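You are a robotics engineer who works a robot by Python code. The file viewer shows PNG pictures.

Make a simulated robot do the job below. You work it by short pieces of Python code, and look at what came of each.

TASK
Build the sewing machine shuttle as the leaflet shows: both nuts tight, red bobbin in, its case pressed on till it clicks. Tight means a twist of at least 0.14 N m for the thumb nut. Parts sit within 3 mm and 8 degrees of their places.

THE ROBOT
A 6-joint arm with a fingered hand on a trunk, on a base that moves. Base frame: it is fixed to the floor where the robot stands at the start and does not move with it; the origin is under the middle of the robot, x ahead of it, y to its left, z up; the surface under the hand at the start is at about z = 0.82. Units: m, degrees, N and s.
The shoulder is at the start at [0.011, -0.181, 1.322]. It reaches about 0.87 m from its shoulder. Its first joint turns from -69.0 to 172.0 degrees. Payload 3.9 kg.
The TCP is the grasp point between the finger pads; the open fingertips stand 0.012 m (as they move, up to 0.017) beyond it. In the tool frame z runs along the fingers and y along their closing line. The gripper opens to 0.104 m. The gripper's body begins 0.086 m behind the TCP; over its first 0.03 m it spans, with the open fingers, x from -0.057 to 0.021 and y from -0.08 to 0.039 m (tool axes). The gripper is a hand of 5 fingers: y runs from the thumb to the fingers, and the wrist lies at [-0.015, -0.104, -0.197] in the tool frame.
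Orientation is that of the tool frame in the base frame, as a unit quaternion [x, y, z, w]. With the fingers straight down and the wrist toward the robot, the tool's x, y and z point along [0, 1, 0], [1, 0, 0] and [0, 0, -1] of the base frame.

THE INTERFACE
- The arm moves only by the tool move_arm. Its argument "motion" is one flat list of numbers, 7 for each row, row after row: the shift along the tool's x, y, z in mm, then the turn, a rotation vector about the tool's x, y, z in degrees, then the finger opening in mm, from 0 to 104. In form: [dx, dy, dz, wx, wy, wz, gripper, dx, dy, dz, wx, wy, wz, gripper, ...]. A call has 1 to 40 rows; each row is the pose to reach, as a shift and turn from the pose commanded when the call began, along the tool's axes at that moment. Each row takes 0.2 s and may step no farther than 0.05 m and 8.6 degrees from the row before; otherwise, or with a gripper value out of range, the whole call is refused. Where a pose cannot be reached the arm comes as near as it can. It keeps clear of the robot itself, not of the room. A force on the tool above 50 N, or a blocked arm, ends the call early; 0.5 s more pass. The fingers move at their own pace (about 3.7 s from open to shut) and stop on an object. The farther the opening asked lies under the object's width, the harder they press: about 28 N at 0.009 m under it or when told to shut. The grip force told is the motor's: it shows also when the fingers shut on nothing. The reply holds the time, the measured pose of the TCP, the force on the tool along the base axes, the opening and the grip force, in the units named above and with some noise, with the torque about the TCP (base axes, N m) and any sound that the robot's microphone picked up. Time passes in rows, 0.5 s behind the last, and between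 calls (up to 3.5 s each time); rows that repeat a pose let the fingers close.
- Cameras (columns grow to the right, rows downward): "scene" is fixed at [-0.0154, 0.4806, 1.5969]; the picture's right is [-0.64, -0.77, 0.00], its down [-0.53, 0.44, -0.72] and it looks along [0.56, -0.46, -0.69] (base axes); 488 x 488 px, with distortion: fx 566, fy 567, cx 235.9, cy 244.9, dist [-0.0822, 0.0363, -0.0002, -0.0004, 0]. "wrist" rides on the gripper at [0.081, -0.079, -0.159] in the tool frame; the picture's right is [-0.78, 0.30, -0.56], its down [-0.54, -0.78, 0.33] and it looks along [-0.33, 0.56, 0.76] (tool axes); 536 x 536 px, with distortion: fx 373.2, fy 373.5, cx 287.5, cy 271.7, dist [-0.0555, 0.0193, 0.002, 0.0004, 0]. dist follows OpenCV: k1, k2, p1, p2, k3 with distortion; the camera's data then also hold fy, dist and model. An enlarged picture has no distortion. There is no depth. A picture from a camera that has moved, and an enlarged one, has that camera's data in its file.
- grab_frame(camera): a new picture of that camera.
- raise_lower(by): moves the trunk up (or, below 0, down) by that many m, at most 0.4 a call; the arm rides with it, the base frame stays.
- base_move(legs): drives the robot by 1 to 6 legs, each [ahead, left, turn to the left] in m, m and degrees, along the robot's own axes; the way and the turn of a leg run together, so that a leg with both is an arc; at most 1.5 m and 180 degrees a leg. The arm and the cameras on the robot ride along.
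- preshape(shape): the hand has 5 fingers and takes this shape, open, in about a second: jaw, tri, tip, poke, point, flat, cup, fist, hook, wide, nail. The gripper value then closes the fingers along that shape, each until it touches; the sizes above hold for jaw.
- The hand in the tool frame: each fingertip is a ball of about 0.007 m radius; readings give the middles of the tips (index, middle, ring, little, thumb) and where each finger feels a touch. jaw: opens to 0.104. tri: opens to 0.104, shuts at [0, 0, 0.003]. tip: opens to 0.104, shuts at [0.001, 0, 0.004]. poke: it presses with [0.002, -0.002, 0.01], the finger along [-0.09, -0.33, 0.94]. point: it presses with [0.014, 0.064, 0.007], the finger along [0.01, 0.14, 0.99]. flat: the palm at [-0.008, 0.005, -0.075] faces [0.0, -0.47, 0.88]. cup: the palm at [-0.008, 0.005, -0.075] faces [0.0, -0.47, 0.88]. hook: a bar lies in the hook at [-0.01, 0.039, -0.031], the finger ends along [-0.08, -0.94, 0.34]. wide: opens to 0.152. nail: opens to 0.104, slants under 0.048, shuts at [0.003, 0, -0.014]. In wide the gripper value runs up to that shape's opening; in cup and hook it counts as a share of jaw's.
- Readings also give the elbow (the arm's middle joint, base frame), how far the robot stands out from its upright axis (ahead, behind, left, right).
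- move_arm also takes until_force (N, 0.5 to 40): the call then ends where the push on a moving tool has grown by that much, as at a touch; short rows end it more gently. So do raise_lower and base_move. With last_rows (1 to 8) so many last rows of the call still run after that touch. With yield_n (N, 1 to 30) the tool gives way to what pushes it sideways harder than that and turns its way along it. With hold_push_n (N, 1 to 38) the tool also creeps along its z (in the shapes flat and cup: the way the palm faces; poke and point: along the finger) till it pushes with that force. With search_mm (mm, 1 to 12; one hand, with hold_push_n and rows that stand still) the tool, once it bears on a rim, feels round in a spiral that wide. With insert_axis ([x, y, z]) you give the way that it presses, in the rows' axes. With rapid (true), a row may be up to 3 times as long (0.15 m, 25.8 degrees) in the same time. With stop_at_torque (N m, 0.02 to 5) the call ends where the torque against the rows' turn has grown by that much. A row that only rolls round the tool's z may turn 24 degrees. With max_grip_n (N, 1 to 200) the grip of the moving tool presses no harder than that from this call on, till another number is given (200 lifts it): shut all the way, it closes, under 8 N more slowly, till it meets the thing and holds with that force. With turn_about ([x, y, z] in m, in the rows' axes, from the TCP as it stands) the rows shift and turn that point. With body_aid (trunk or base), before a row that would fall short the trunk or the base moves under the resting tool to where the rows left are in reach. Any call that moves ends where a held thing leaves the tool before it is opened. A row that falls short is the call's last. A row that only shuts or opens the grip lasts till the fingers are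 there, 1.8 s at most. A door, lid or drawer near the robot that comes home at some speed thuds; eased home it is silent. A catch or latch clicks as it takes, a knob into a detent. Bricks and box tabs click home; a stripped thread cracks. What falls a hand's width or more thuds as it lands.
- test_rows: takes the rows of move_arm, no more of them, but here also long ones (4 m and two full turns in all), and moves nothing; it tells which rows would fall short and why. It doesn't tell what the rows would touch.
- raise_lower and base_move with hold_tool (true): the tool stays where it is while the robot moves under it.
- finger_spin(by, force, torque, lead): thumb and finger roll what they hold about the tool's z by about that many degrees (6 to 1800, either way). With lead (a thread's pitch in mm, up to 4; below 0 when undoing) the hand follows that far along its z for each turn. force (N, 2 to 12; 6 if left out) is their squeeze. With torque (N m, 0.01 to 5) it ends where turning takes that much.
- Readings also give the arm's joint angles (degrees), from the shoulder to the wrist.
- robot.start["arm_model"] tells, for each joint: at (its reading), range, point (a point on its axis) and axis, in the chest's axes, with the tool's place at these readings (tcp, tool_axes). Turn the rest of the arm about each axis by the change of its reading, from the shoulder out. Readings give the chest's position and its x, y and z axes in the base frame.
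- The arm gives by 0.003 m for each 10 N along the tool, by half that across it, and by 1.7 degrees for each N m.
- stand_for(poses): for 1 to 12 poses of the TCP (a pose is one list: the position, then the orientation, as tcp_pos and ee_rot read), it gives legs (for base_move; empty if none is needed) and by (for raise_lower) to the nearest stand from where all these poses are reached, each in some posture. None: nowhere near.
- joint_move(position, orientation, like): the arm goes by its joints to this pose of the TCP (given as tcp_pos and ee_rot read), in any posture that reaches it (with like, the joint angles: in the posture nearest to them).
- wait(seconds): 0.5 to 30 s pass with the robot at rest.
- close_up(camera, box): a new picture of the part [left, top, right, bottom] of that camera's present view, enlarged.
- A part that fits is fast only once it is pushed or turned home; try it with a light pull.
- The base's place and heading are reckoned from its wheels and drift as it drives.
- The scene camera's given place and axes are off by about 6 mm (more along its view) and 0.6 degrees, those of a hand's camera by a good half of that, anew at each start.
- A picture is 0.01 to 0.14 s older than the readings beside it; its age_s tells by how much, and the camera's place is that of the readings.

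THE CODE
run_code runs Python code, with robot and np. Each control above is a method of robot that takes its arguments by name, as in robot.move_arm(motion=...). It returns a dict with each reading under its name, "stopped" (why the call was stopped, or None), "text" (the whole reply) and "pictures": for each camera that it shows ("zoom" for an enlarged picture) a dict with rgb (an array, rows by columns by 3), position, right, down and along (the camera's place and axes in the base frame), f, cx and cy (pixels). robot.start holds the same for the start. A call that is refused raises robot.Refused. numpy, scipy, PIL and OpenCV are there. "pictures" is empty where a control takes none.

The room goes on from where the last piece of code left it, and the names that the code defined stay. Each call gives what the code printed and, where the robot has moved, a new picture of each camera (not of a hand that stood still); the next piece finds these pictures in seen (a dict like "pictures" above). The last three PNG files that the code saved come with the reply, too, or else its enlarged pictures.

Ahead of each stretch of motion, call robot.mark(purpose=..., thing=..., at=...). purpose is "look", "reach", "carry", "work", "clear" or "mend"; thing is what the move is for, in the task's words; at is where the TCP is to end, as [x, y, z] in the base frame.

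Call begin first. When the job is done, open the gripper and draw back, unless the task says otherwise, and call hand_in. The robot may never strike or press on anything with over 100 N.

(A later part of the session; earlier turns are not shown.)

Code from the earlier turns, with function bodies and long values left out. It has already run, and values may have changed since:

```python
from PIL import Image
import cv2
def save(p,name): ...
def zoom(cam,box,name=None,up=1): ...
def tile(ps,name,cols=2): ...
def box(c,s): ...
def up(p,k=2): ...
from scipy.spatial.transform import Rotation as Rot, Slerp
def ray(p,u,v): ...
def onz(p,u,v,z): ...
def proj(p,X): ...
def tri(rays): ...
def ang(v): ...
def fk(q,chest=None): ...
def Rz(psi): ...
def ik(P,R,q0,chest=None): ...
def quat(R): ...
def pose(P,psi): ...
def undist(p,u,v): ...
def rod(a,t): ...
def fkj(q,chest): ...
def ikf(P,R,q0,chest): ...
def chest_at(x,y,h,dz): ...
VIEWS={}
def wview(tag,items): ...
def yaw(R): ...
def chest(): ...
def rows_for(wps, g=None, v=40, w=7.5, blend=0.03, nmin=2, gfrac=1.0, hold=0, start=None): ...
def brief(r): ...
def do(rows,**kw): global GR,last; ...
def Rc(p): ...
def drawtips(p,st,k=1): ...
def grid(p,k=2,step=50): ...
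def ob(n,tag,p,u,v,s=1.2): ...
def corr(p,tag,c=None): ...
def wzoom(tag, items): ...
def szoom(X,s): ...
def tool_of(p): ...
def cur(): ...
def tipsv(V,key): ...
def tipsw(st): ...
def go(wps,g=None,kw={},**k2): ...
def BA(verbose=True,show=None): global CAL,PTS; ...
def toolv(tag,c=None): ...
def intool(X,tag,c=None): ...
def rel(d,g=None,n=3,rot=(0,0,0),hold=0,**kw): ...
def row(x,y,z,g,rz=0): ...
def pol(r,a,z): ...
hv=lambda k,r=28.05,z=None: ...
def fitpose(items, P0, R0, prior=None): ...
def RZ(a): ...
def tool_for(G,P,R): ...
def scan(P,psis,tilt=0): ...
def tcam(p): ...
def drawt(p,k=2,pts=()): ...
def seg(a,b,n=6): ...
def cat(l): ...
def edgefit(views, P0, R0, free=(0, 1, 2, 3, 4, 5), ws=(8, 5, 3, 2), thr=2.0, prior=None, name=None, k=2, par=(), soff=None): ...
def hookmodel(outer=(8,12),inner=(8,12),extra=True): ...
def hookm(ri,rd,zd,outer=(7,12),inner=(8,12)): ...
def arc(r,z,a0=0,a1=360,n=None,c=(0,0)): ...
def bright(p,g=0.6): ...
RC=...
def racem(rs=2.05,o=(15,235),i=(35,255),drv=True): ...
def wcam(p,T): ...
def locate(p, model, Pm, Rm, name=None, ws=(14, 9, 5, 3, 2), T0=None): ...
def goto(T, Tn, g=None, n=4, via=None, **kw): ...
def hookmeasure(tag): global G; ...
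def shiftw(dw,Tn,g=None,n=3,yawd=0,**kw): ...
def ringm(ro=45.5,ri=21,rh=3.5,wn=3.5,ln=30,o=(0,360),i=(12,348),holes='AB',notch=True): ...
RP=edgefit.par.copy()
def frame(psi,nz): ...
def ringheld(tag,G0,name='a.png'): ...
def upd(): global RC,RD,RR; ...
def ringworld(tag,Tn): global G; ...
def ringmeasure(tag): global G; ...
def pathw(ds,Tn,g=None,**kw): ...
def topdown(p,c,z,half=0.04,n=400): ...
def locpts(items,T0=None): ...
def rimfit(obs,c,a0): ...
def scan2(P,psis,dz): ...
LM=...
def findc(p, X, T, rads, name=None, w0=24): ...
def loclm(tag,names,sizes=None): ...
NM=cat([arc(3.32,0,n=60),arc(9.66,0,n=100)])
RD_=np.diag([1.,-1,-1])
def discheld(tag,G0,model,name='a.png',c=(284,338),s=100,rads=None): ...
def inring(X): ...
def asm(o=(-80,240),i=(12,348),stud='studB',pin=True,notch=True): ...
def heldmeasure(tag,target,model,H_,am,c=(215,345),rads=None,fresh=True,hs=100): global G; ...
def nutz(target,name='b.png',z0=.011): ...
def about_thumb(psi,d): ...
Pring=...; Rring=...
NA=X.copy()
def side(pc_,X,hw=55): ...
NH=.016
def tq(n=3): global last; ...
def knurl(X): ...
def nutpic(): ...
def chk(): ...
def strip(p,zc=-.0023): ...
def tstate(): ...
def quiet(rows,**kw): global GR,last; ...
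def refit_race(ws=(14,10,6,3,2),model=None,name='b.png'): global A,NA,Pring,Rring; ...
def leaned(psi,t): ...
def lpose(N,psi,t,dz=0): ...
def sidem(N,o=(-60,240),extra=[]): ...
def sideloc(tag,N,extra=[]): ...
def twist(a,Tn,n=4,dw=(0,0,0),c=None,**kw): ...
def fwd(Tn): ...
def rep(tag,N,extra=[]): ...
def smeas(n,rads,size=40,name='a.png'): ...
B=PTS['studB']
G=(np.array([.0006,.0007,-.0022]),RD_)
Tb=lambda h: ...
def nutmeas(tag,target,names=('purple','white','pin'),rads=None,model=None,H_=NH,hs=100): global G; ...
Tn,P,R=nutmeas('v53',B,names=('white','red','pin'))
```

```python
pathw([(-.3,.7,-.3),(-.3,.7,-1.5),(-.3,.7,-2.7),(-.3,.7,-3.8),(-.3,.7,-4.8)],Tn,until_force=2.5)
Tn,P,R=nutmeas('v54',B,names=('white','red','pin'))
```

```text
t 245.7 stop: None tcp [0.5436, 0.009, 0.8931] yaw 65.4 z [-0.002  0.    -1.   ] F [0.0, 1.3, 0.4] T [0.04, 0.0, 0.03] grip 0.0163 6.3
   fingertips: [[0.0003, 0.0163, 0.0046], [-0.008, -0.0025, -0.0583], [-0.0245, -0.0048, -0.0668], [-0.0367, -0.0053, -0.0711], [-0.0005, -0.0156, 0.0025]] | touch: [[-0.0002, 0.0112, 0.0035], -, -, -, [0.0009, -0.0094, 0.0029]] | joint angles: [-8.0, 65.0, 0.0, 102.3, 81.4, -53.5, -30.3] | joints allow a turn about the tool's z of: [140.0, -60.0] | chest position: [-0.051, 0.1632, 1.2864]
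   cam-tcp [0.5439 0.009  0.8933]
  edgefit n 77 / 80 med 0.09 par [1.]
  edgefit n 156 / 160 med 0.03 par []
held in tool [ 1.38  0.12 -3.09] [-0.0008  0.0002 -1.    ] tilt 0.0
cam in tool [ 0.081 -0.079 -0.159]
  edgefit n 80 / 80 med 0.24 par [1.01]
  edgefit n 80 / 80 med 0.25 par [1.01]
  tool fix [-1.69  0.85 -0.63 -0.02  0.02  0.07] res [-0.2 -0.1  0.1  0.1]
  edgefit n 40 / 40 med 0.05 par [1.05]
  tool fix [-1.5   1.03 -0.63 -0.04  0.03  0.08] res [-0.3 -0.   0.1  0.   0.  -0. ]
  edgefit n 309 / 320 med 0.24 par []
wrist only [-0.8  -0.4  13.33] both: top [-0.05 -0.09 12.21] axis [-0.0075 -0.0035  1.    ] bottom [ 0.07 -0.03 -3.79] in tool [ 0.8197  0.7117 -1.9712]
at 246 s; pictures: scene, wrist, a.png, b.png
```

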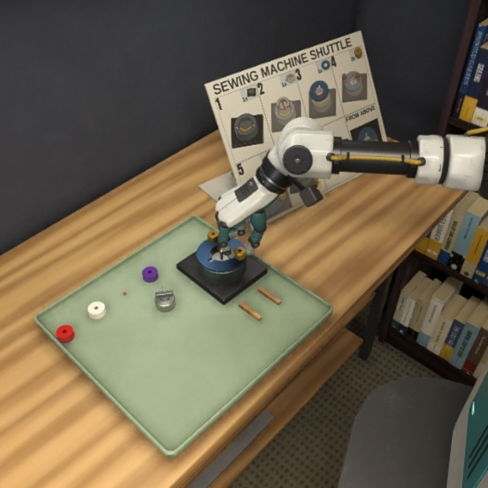

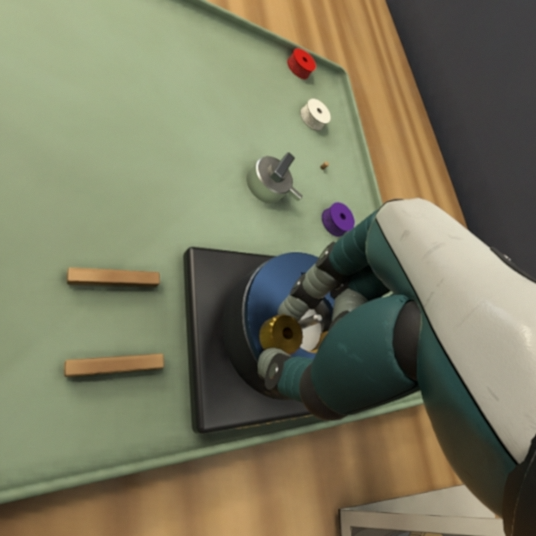

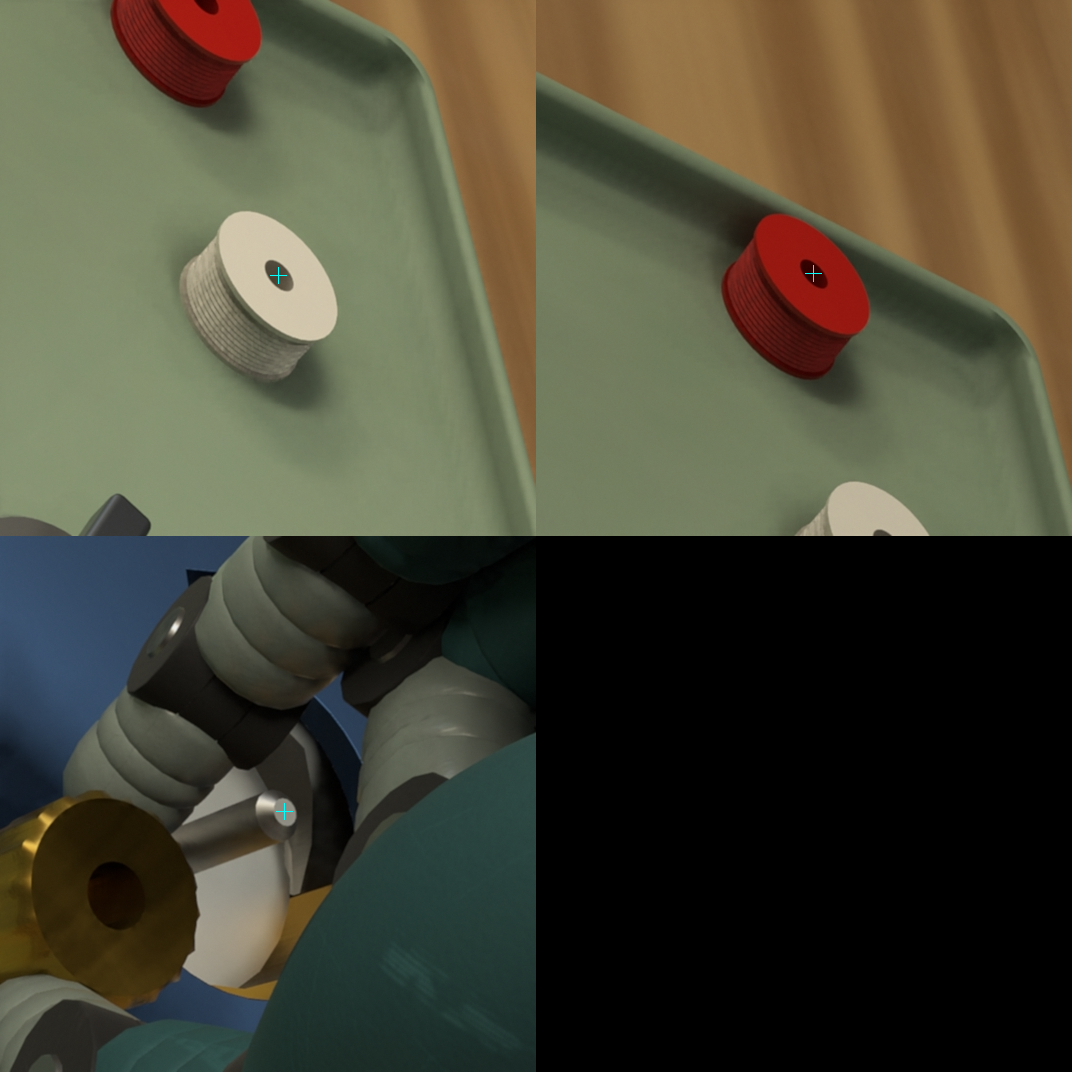

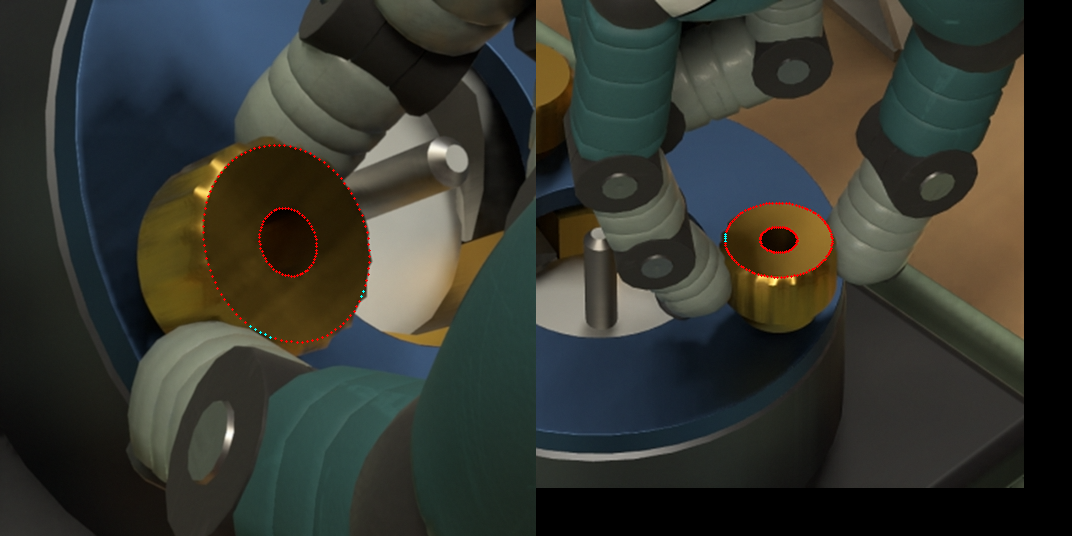

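```python
robot.mark(purpose='work',thing='second thumb nut',at=[float(x) for x in B+[0,0,.0077-.002]])
last=robot.finger_spin(by=720,force=6,lead=1.2);brief(last)
h=nutz(B,z0=.0095)
G=discheld('v55',G,NM)
```

```text
t 279.7 stop: None tcp [0.5441, 0.0084, 0.8913] yaw 65.4 z [-0.002 -0.002 -1.   ] F [0.9, -0.2, -0.6] T [0.01, 0.01, -0.04] grip 0.0215 0.0
   fingertips: [[0.0094, 0.0181, 0.004], [-0.0079, -0.003, -0.0521], [-0.0248, -0.0059, -0.0585], [-0.0362, -0.0059, -0.0648], [-0.0078, -0.0181, 0.0029]] | joint angles: [-7.8, 64.5, 0.0, 102.1, 81.0, -53.8, -30.5] | chest position: [-0.0512, 0.1629, 1.2864] | fingers rolled: 724.0 | strokes: 17
  edgefit n 80 / 80 med 0.23 par [1.01]
nut top above stud top mm 9.5 miss px 2.0
  edgefit n 77 / 80 med 0.17 par [1.]
  edgefit n 153 / 160 med 0.21 par []
held in tool [ 1.28  0.4  -2.95] [-0.0018  0.0004 -1.    ] tilt 0.1
at 280 s; pictures: scene, wrist, b.png, a.png
```

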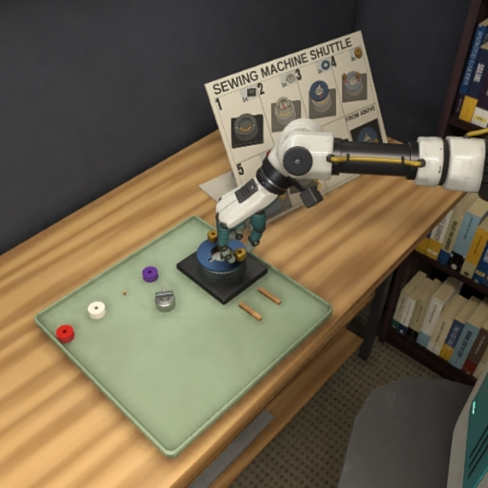

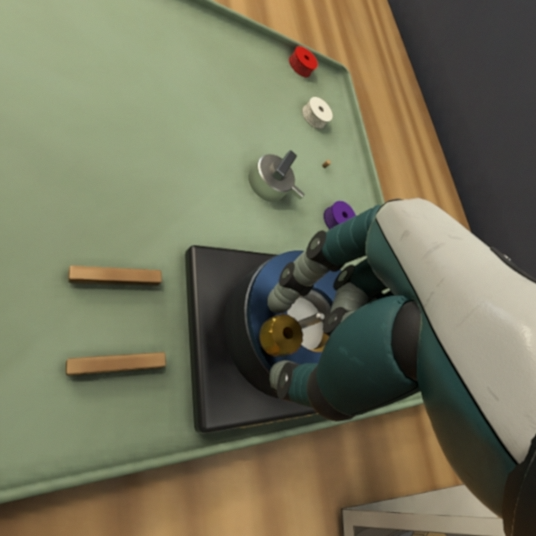

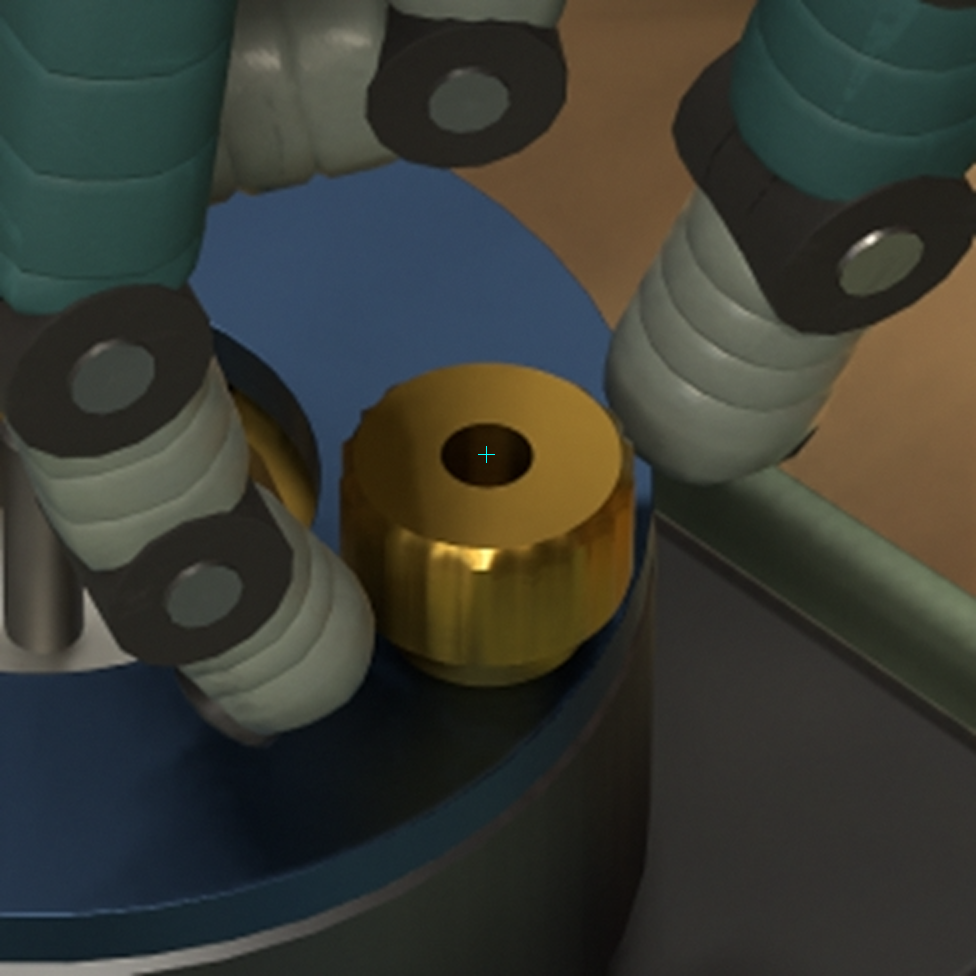

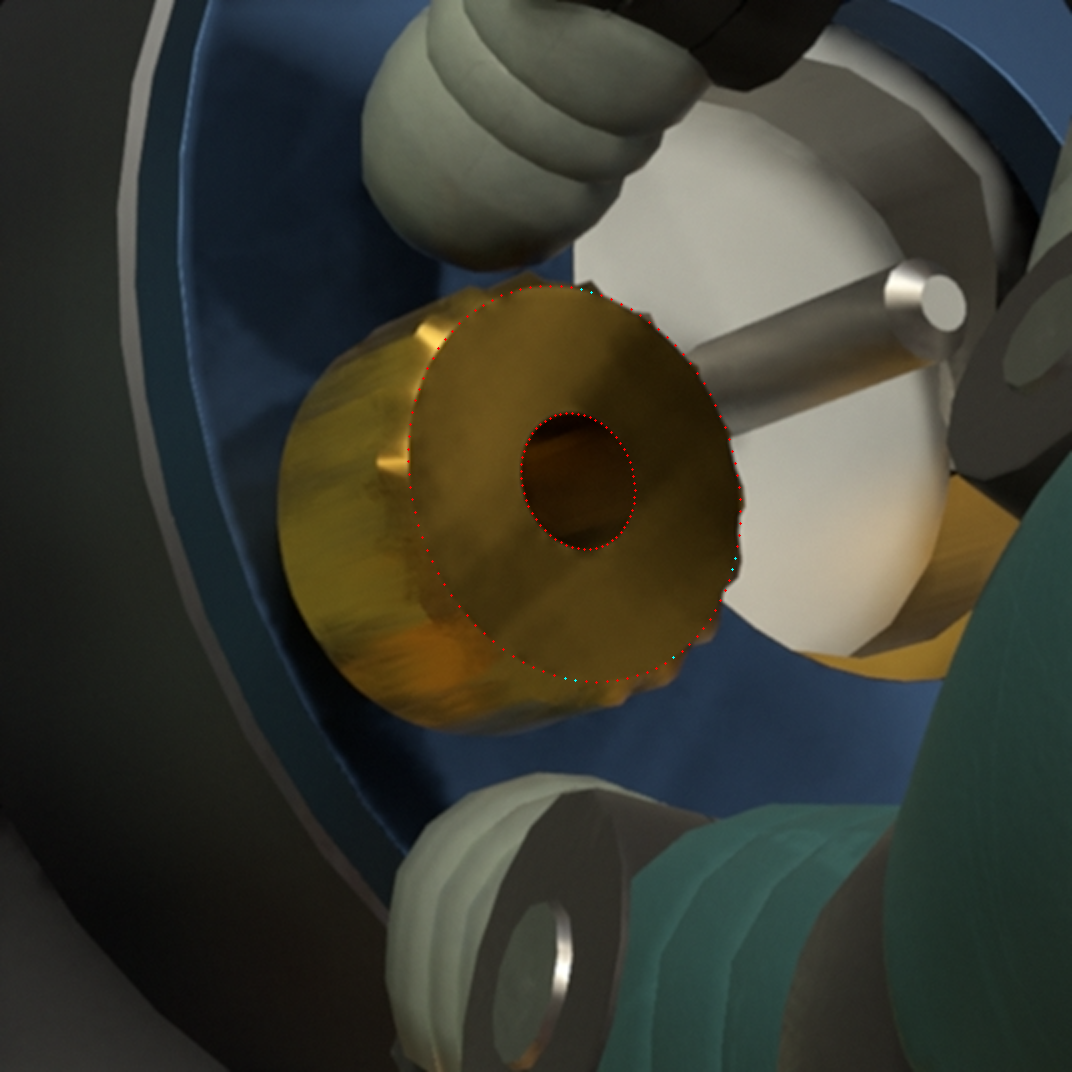

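```python
last=robot.finger_spin(by=580,force=6,lead=1.1);brief(last)
h=nutz(B,z0=.008)
G=discheld('v56',G,NM)
```

```text
t 314.0 stop: None tcp [0.5423, -0.0011, 0.8846] yaw -47.9 z [-0.003 -0.003 -1.   ] F [-1.2, 0.6, 1.0] T [0.04, 0.05, 0.02] grip 0.032 1.2
   mean force: [-3.08, -0.97, 3.14] | fingertips: [[-0.0009, 0.0259, 0.0056], [-0.0089, -0.0041, -0.0486], [-0.0254, -0.0066, -0.0554], [-0.0358, -0.008, -0.0615], [0.0021, -0.0249, 0.0024]] | touch: [-, -, -, -, [0.0054, -0.0214, 0.007]] | joint angles: [7.2, 22.2, 0.0, 101.4, -14.4, -99.4, 73.9] | chest position: [-0.0528, 0.1641, 1.2864] | fingers rolled: 580.0 | strokes: 13
  edgefit n 20 / 80 med 0.44 par [1.04]
nut top above stud top mm 8.95 miss px 57.1
  edgefit n 24 / 80 med 0.55 par [0.99]
  edgefit n 48 / 160 med 0.59 par []
held in tool [-0.67  3.2   5.18] [ 0.0685 -0.0459 -0.9966] tilt 4.7
at 314 s; pictures: scene, wrist, b.png, a.png
```

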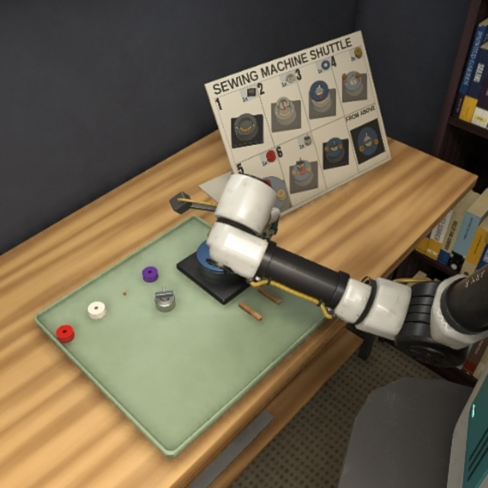

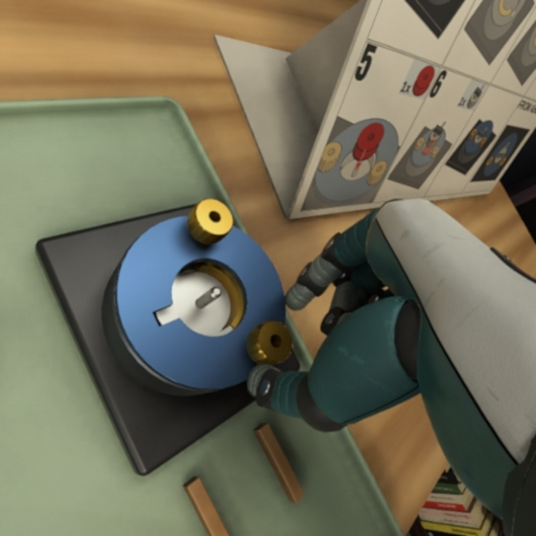

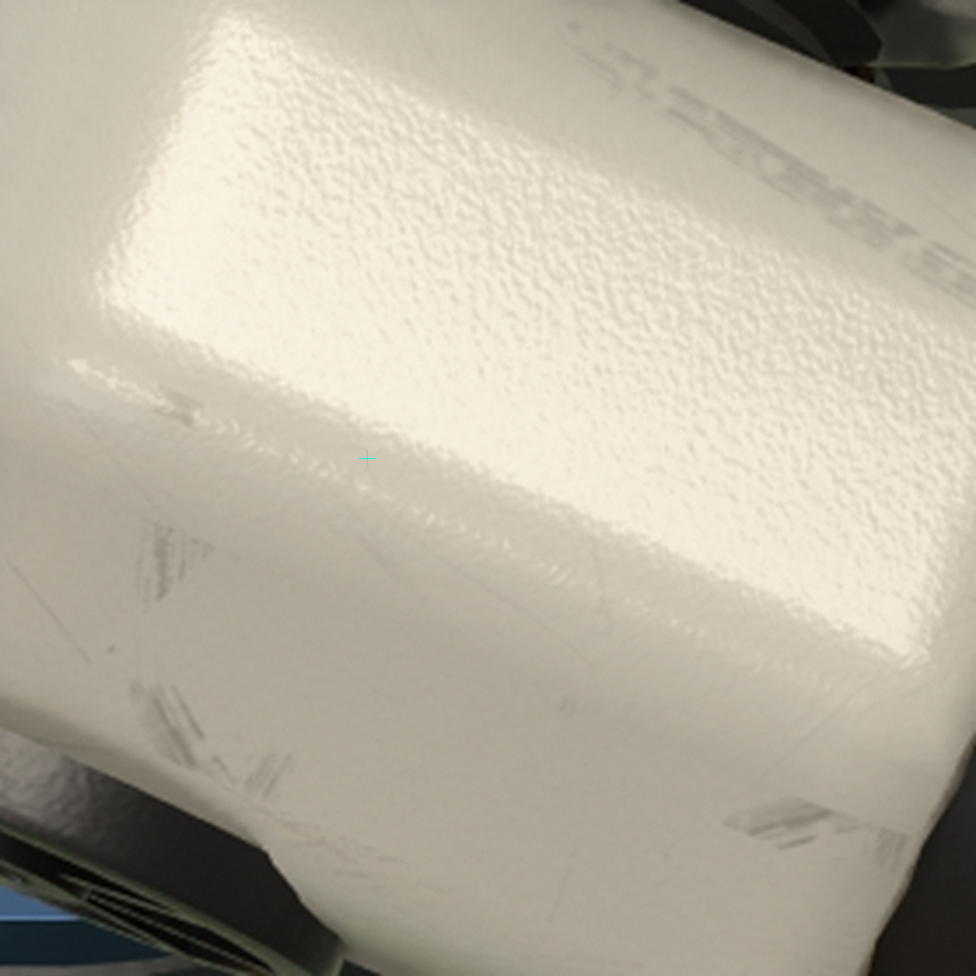

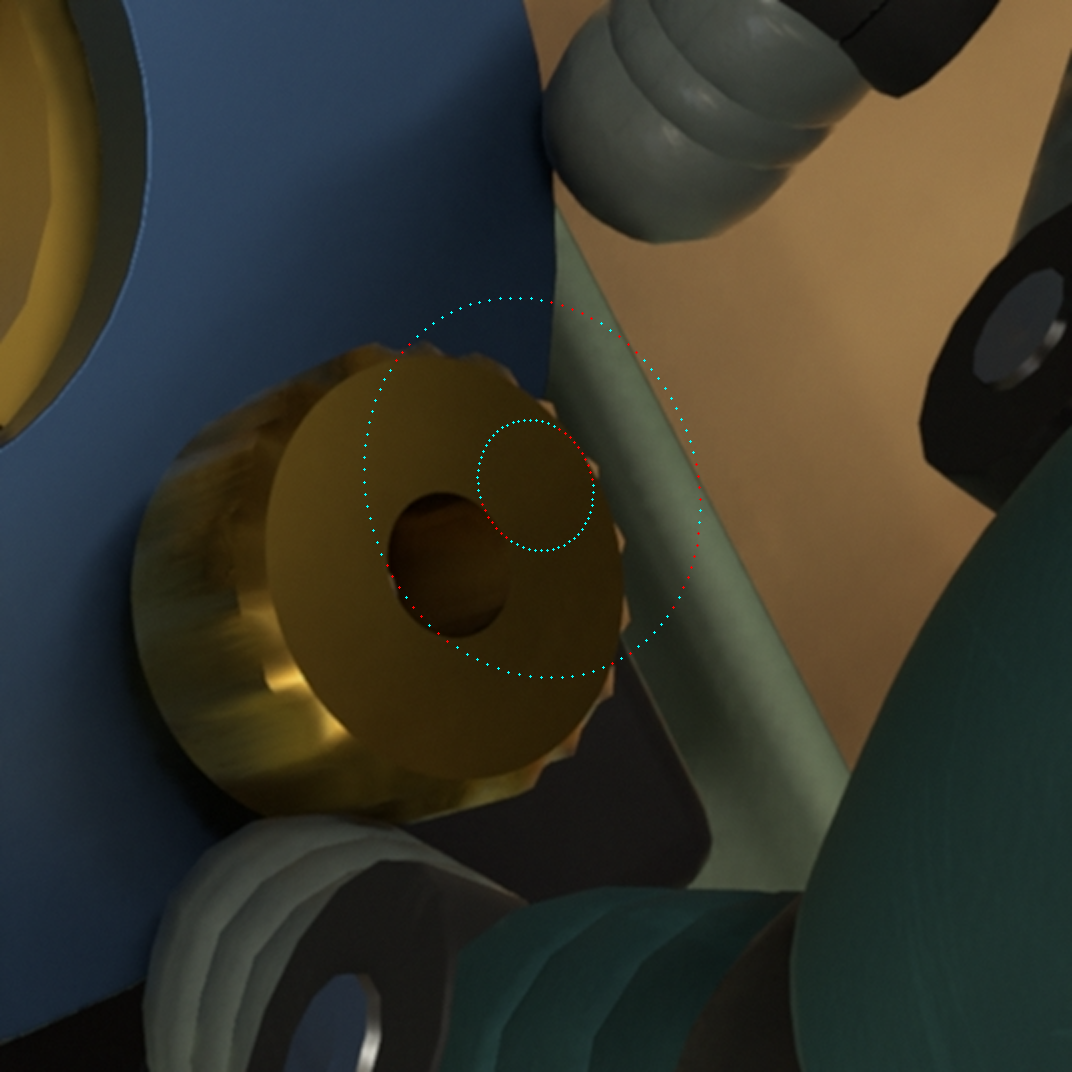

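```python
print(last['text'])
wview('v56',{'race':((205,300),250)});T=cur();q=wcam(VIEWS['v56']['race'],T)
uvA=findc(q,NA,None,LM['nut1'],w0=90);XA=onz(q,*uvA,NA[2])
NB=PTS['studB']+[0,0,.0077]
uvB=findc(q,NB,None,LM['nut1'],w0=90);XB_=onz(q,*uvB,NA[2]);print((XA-NA)*1e3,(XB_-NB)*1e3)
da=ang(XB_-XA)-ang(NB-NA);Rm=Rot.from_euler('z',da,degrees=True).as_matrix();P0=XA+Rm@(Pring-NA)
cB=inring(NB)
M2=lambda zb=cB[2]:sidem(NA,o=(-60,90),extra=[arc(9.66,zb,n=60,c=cB[:2]),arc(3.32,zb,n=30,c=cB[:2]),arc(RP[0],0,140,250)])
P,R=edgefit([(q,M2)],P0,Rm@Rring,free=(0,1,2,5),par=(cB[2],),name='a.png',ws=(8,5,3,2))
print((P-Pring)*1e3,ang(R[:,0])-ang(Rring[:,0]),cB)
s=szoom(RC+[0,0,-.02],150);Image.fromarray(up(s,2)).save('b.png')
```

```text
t: 314.0
tcp_pos: [0.5423, -0.0011, 0.8846]
ee_rot: [0.933, 0.359, -0.002, 0.001]
wrist_force: [-1.2, 0.6, 1.0]
mean force: [-3.08, -0.97, 3.14]
torque: [0.04, 0.05, 0.02]
grip_width: 0.032
gripper_force: 1.2
shape: tip
fingertips: [[-0.0009, 0.0259, 0.0056], [-0.0089, -0.0041, -0.0486], [-0.0254, -0.0066, -0.0554], [-0.0358, -0.008, -0.0615], [0.0021, -0.0249, 0.0024]]
touch: [-, -, -, -, [0.0054, -0.0214, 0.007]]
joint angles: [7.2, 22.2, 0.0, 101.4, -14.4, -99.4, 73.9]
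elbow: [0.1898, -0.0452, 0.988]
trunk travel left (down, up): [-0.39, 0.068]
robot x, y, heading: [-0.0315, 0.1779, 30.4]
stands out: [0.436, 0.315, 0.285, 0.495]
chest position: [-0.0528, 0.1641, 1.2864]
chest axes: [[0.8625, 0.5059, -0.0135], [-0.5059, 0.8626, 0.0028], [0.0131, 0.0044, 0.9999]]
fingers rolled: 580.0
strokes: 13
  edgefit n 80 / 80 med 0.45 par [1.01]
  edgefit n 78 / 80 med 0.23 par [1.]
[0.5447 0.2627 0.    ] [0.706  0.0321 0.0079]
  edgefit n 313 / 317 med 0.26 par [16.37]
[ 0.6966  0.2192 -0.1746] -0.008243139861619397 [-12.2211  34.1415  15.9493]
at 314 s; pictures: a.png, b.png
```

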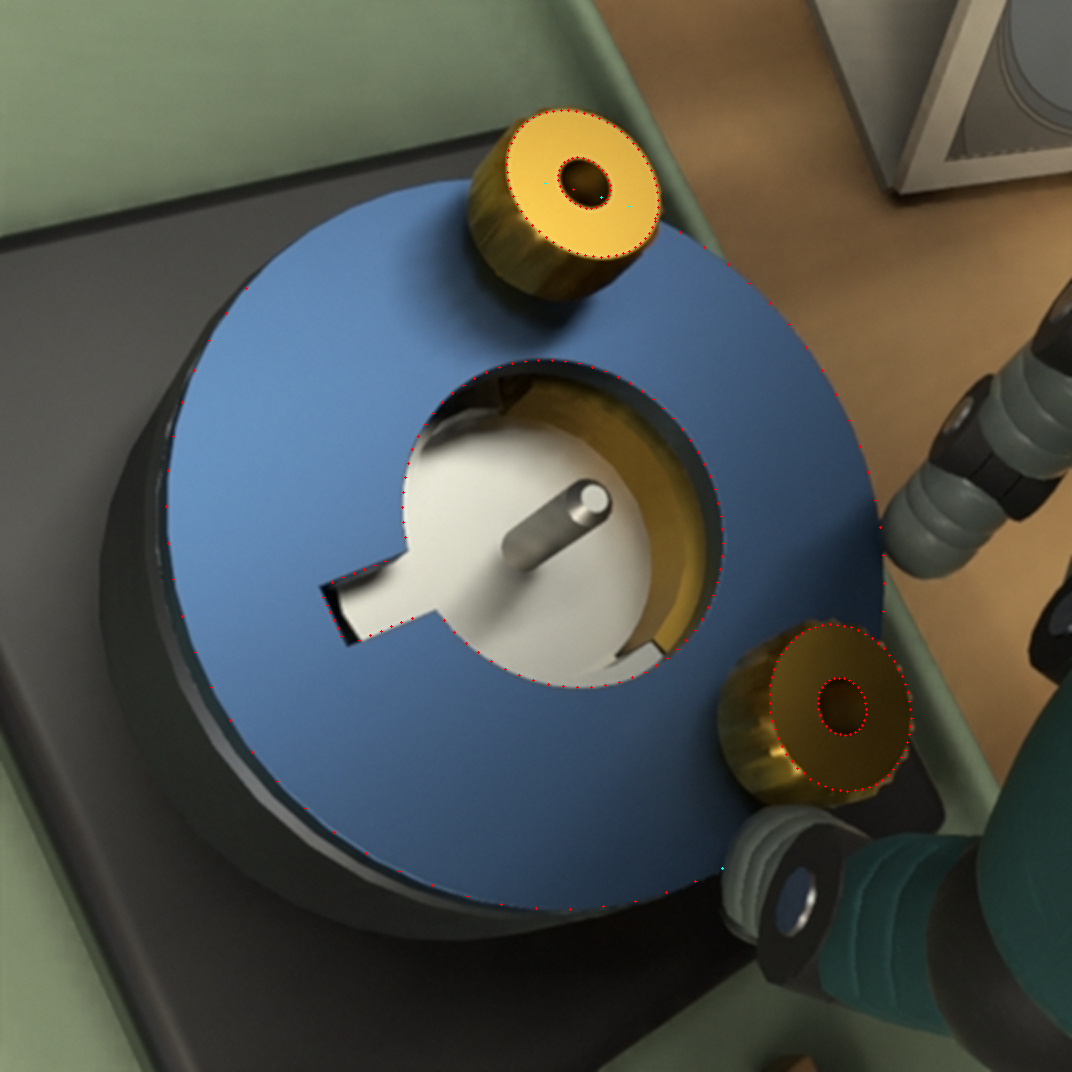

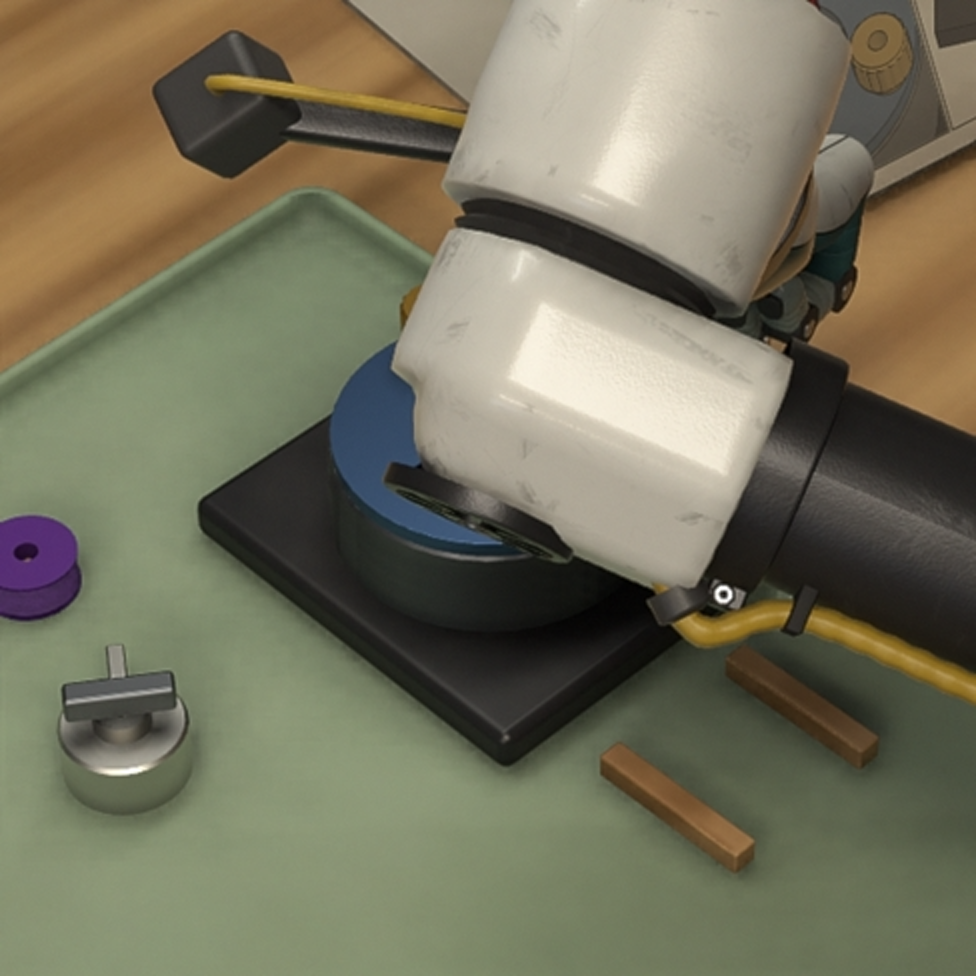

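```python
P,R=cur();Tg=lpose(NB,50,55)
robot.mark(purpose='reach',thing='second thumb nut',at=[float(x) for x in Tg[0]])
go([(P+[-.001,.004,.026],R),(lpose(NB,50,55,.017))],g=29,v=15,blend=.008)
cB=inring(NB);cA=inring(NA)
XA_=[arc(9.66,cA[2],n=60,c=cA[:2]),arc(3.32,cA[2],n=30,c=cA[:2])]
Tn=rep('v57',NB,XA_)
Image.fromarray(up(VIEWS['v57']['nut'],2)).save('b.png')
```

```text
rows 19 margin 13.3
t 318.6 stop: None tcp [0.5398, 0.0126, 0.9057] yaw 49.8 z [ 0.625 -0.529 -0.574] F [-0.5, -0.5, 0.4] T [0.03, -0.01, -0.01] grip 0.0275 0.1
   fingertips: [[0.0, 0.0223, 0.0037], [-0.0093, -0.004, -0.0472], [-0.0254, -0.0066, -0.0554], [-0.0367, -0.0085, -0.0622], [-0.0004, -0.0231, 0.0035]] | joint angles: [-16.2, 24.4, 0.0, 113.6, -23.3, -48.4, -12.7] | joints allow a turn about the tool's z of: [180.0, -110.0] | chest position: [-0.0539, 0.1635, 1.2857]
   cam-tcp [0.5395 0.0126 0.9028] err mm [-0.6 -0.6 -0.8] yaw 49.73 z [ 0.6236 -0.5293 -0.5752]
cam in tool [ 0.081 -0.079 -0.159]
  edgefit n 302 / 325 med 0.32 par []
  tool fix [0.13 0.38 0.25] [-0.35 -0.58  0.07]
pinch mid vs nut top [-0.4219 -0.2018 10.6483]
  fwd -0.19 side -0.42 z 10.65 | Ffwd -0.1 Fside -0.7
at 319 s; pictures: scene, wrist, a.png, b.png
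```

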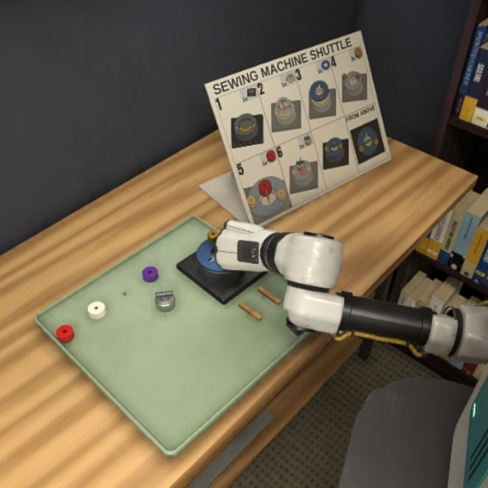

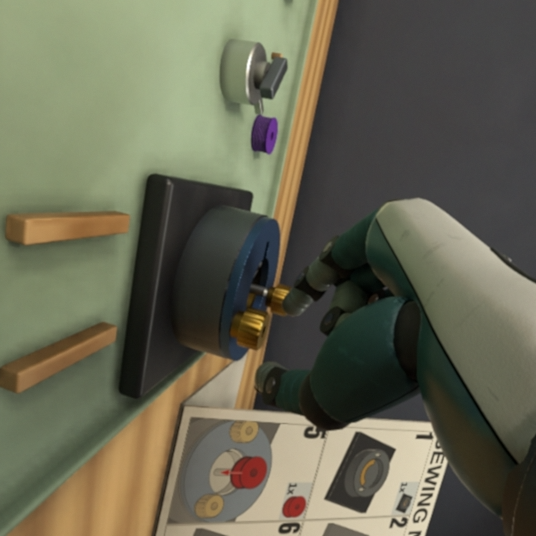

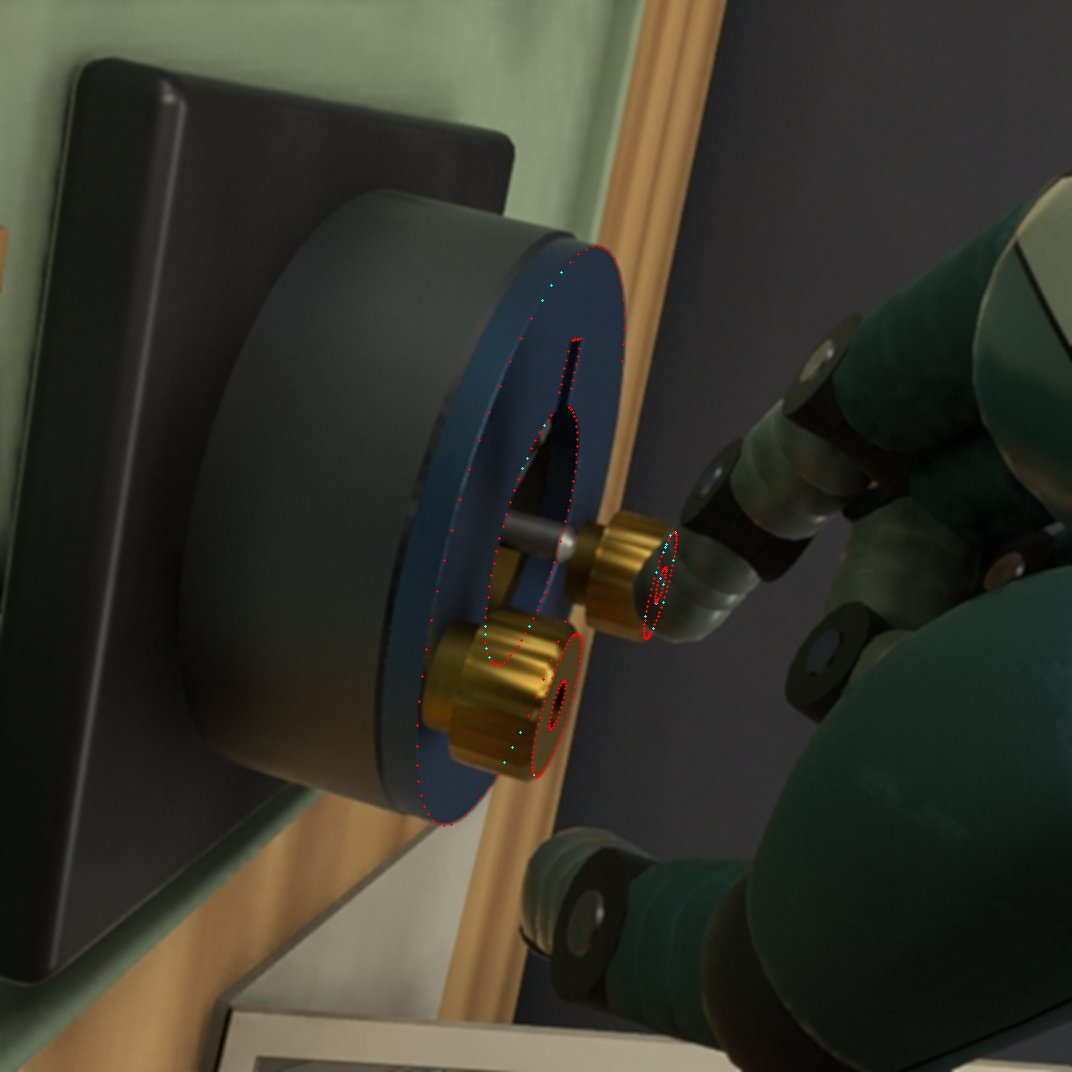

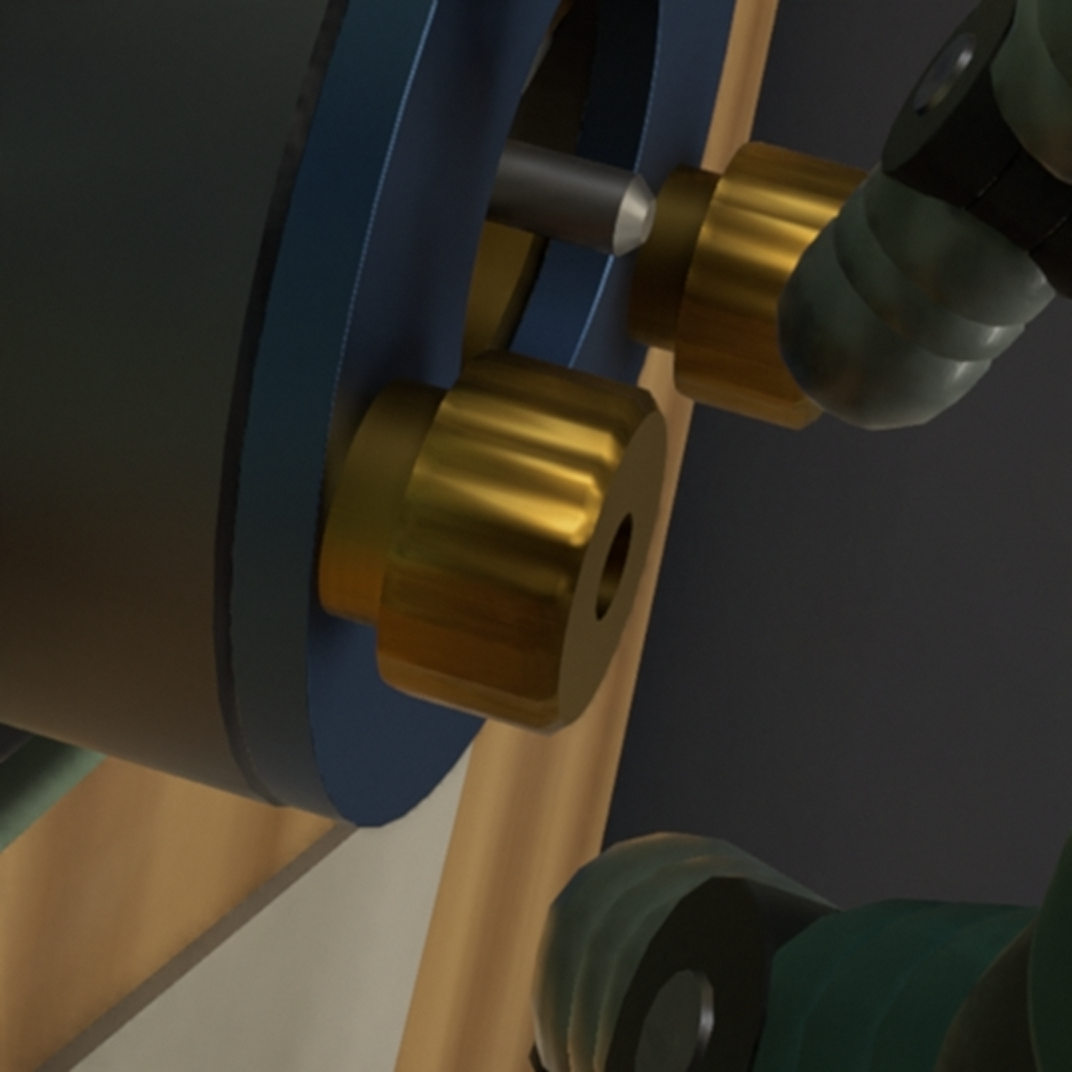

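```python
def nutgap(tag,Tn):
    q=wcam(VIEWS[tag]['nut'],Tn)
    M=lambda zb:cat([arc(RP[0],0,60,160,n=60),arc(RP[1],0,230,300,n=30),arc(RP[1],0,60,120,n=20),arc(9.66,zb,n=60,c=cB[:2]),arc(3.32,zb,n=30,c=cB[:2])])
    P,R=edgefit([(q,M)],Pring,Rring,free=(1,2),par=(16.,),name='c.png',ws=(6,4,2))
nutgap('v57',Tn)
shiftw((.3,.1,-15.5),Tn,g=25,n=4)
Tn=rep('v58',NB,XA_);nutgap('v58',Tn)
```

```text
edgefit n 197 / 200 med 0.47 par [15.91]
t 319.9 stop: None tcp [0.5402, 0.014, 0.8899] yaw 49.8 z [ 0.625 -0.529 -0.574] F [0.7, -0.3, 0.5] T [0.01, -0.02, -0.02] grip 0.0262 0.0
   fingertips: [[-0.0001, 0.0189, 0.0045], [-0.0093, -0.004, -0.0472], [-0.0254, -0.0066, -0.0554], [-0.0367, -0.0085, -0.0622], [-0.0007, -0.0212, 0.0027]] | joint angles: [-16.0, 22.8, 0.0, 110.7, -25.3, -45.6, -12.0] | joints allow a turn about the tool's z of: [180.0, -150.0] | chest position: [-0.0537, 0.1636, 1.2857]
   cam-tcp [0.541  0.0139 0.8864] yaw 49.71 z [ 0.6248 -0.5303 -0.5731]
cam in tool [ 0.081 -0.079 -0.159]
  edgefit n 289 / 325 med 0.39 par []
  tool fix [-0.27 -0.02  0.74] [-0.29 -0.33  0.23]
pinch mid vs nut top [ 0.6293  0.7092 -5.2411]
  fwd 0.02 side 0.95 z -5.24 | Ffwd 0.7 Fside 0.2
  edgefit n 185 / 200 med 0.3 par [15.91]
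at 320 s; pictures: scene, wrist, a.png, c.png
```

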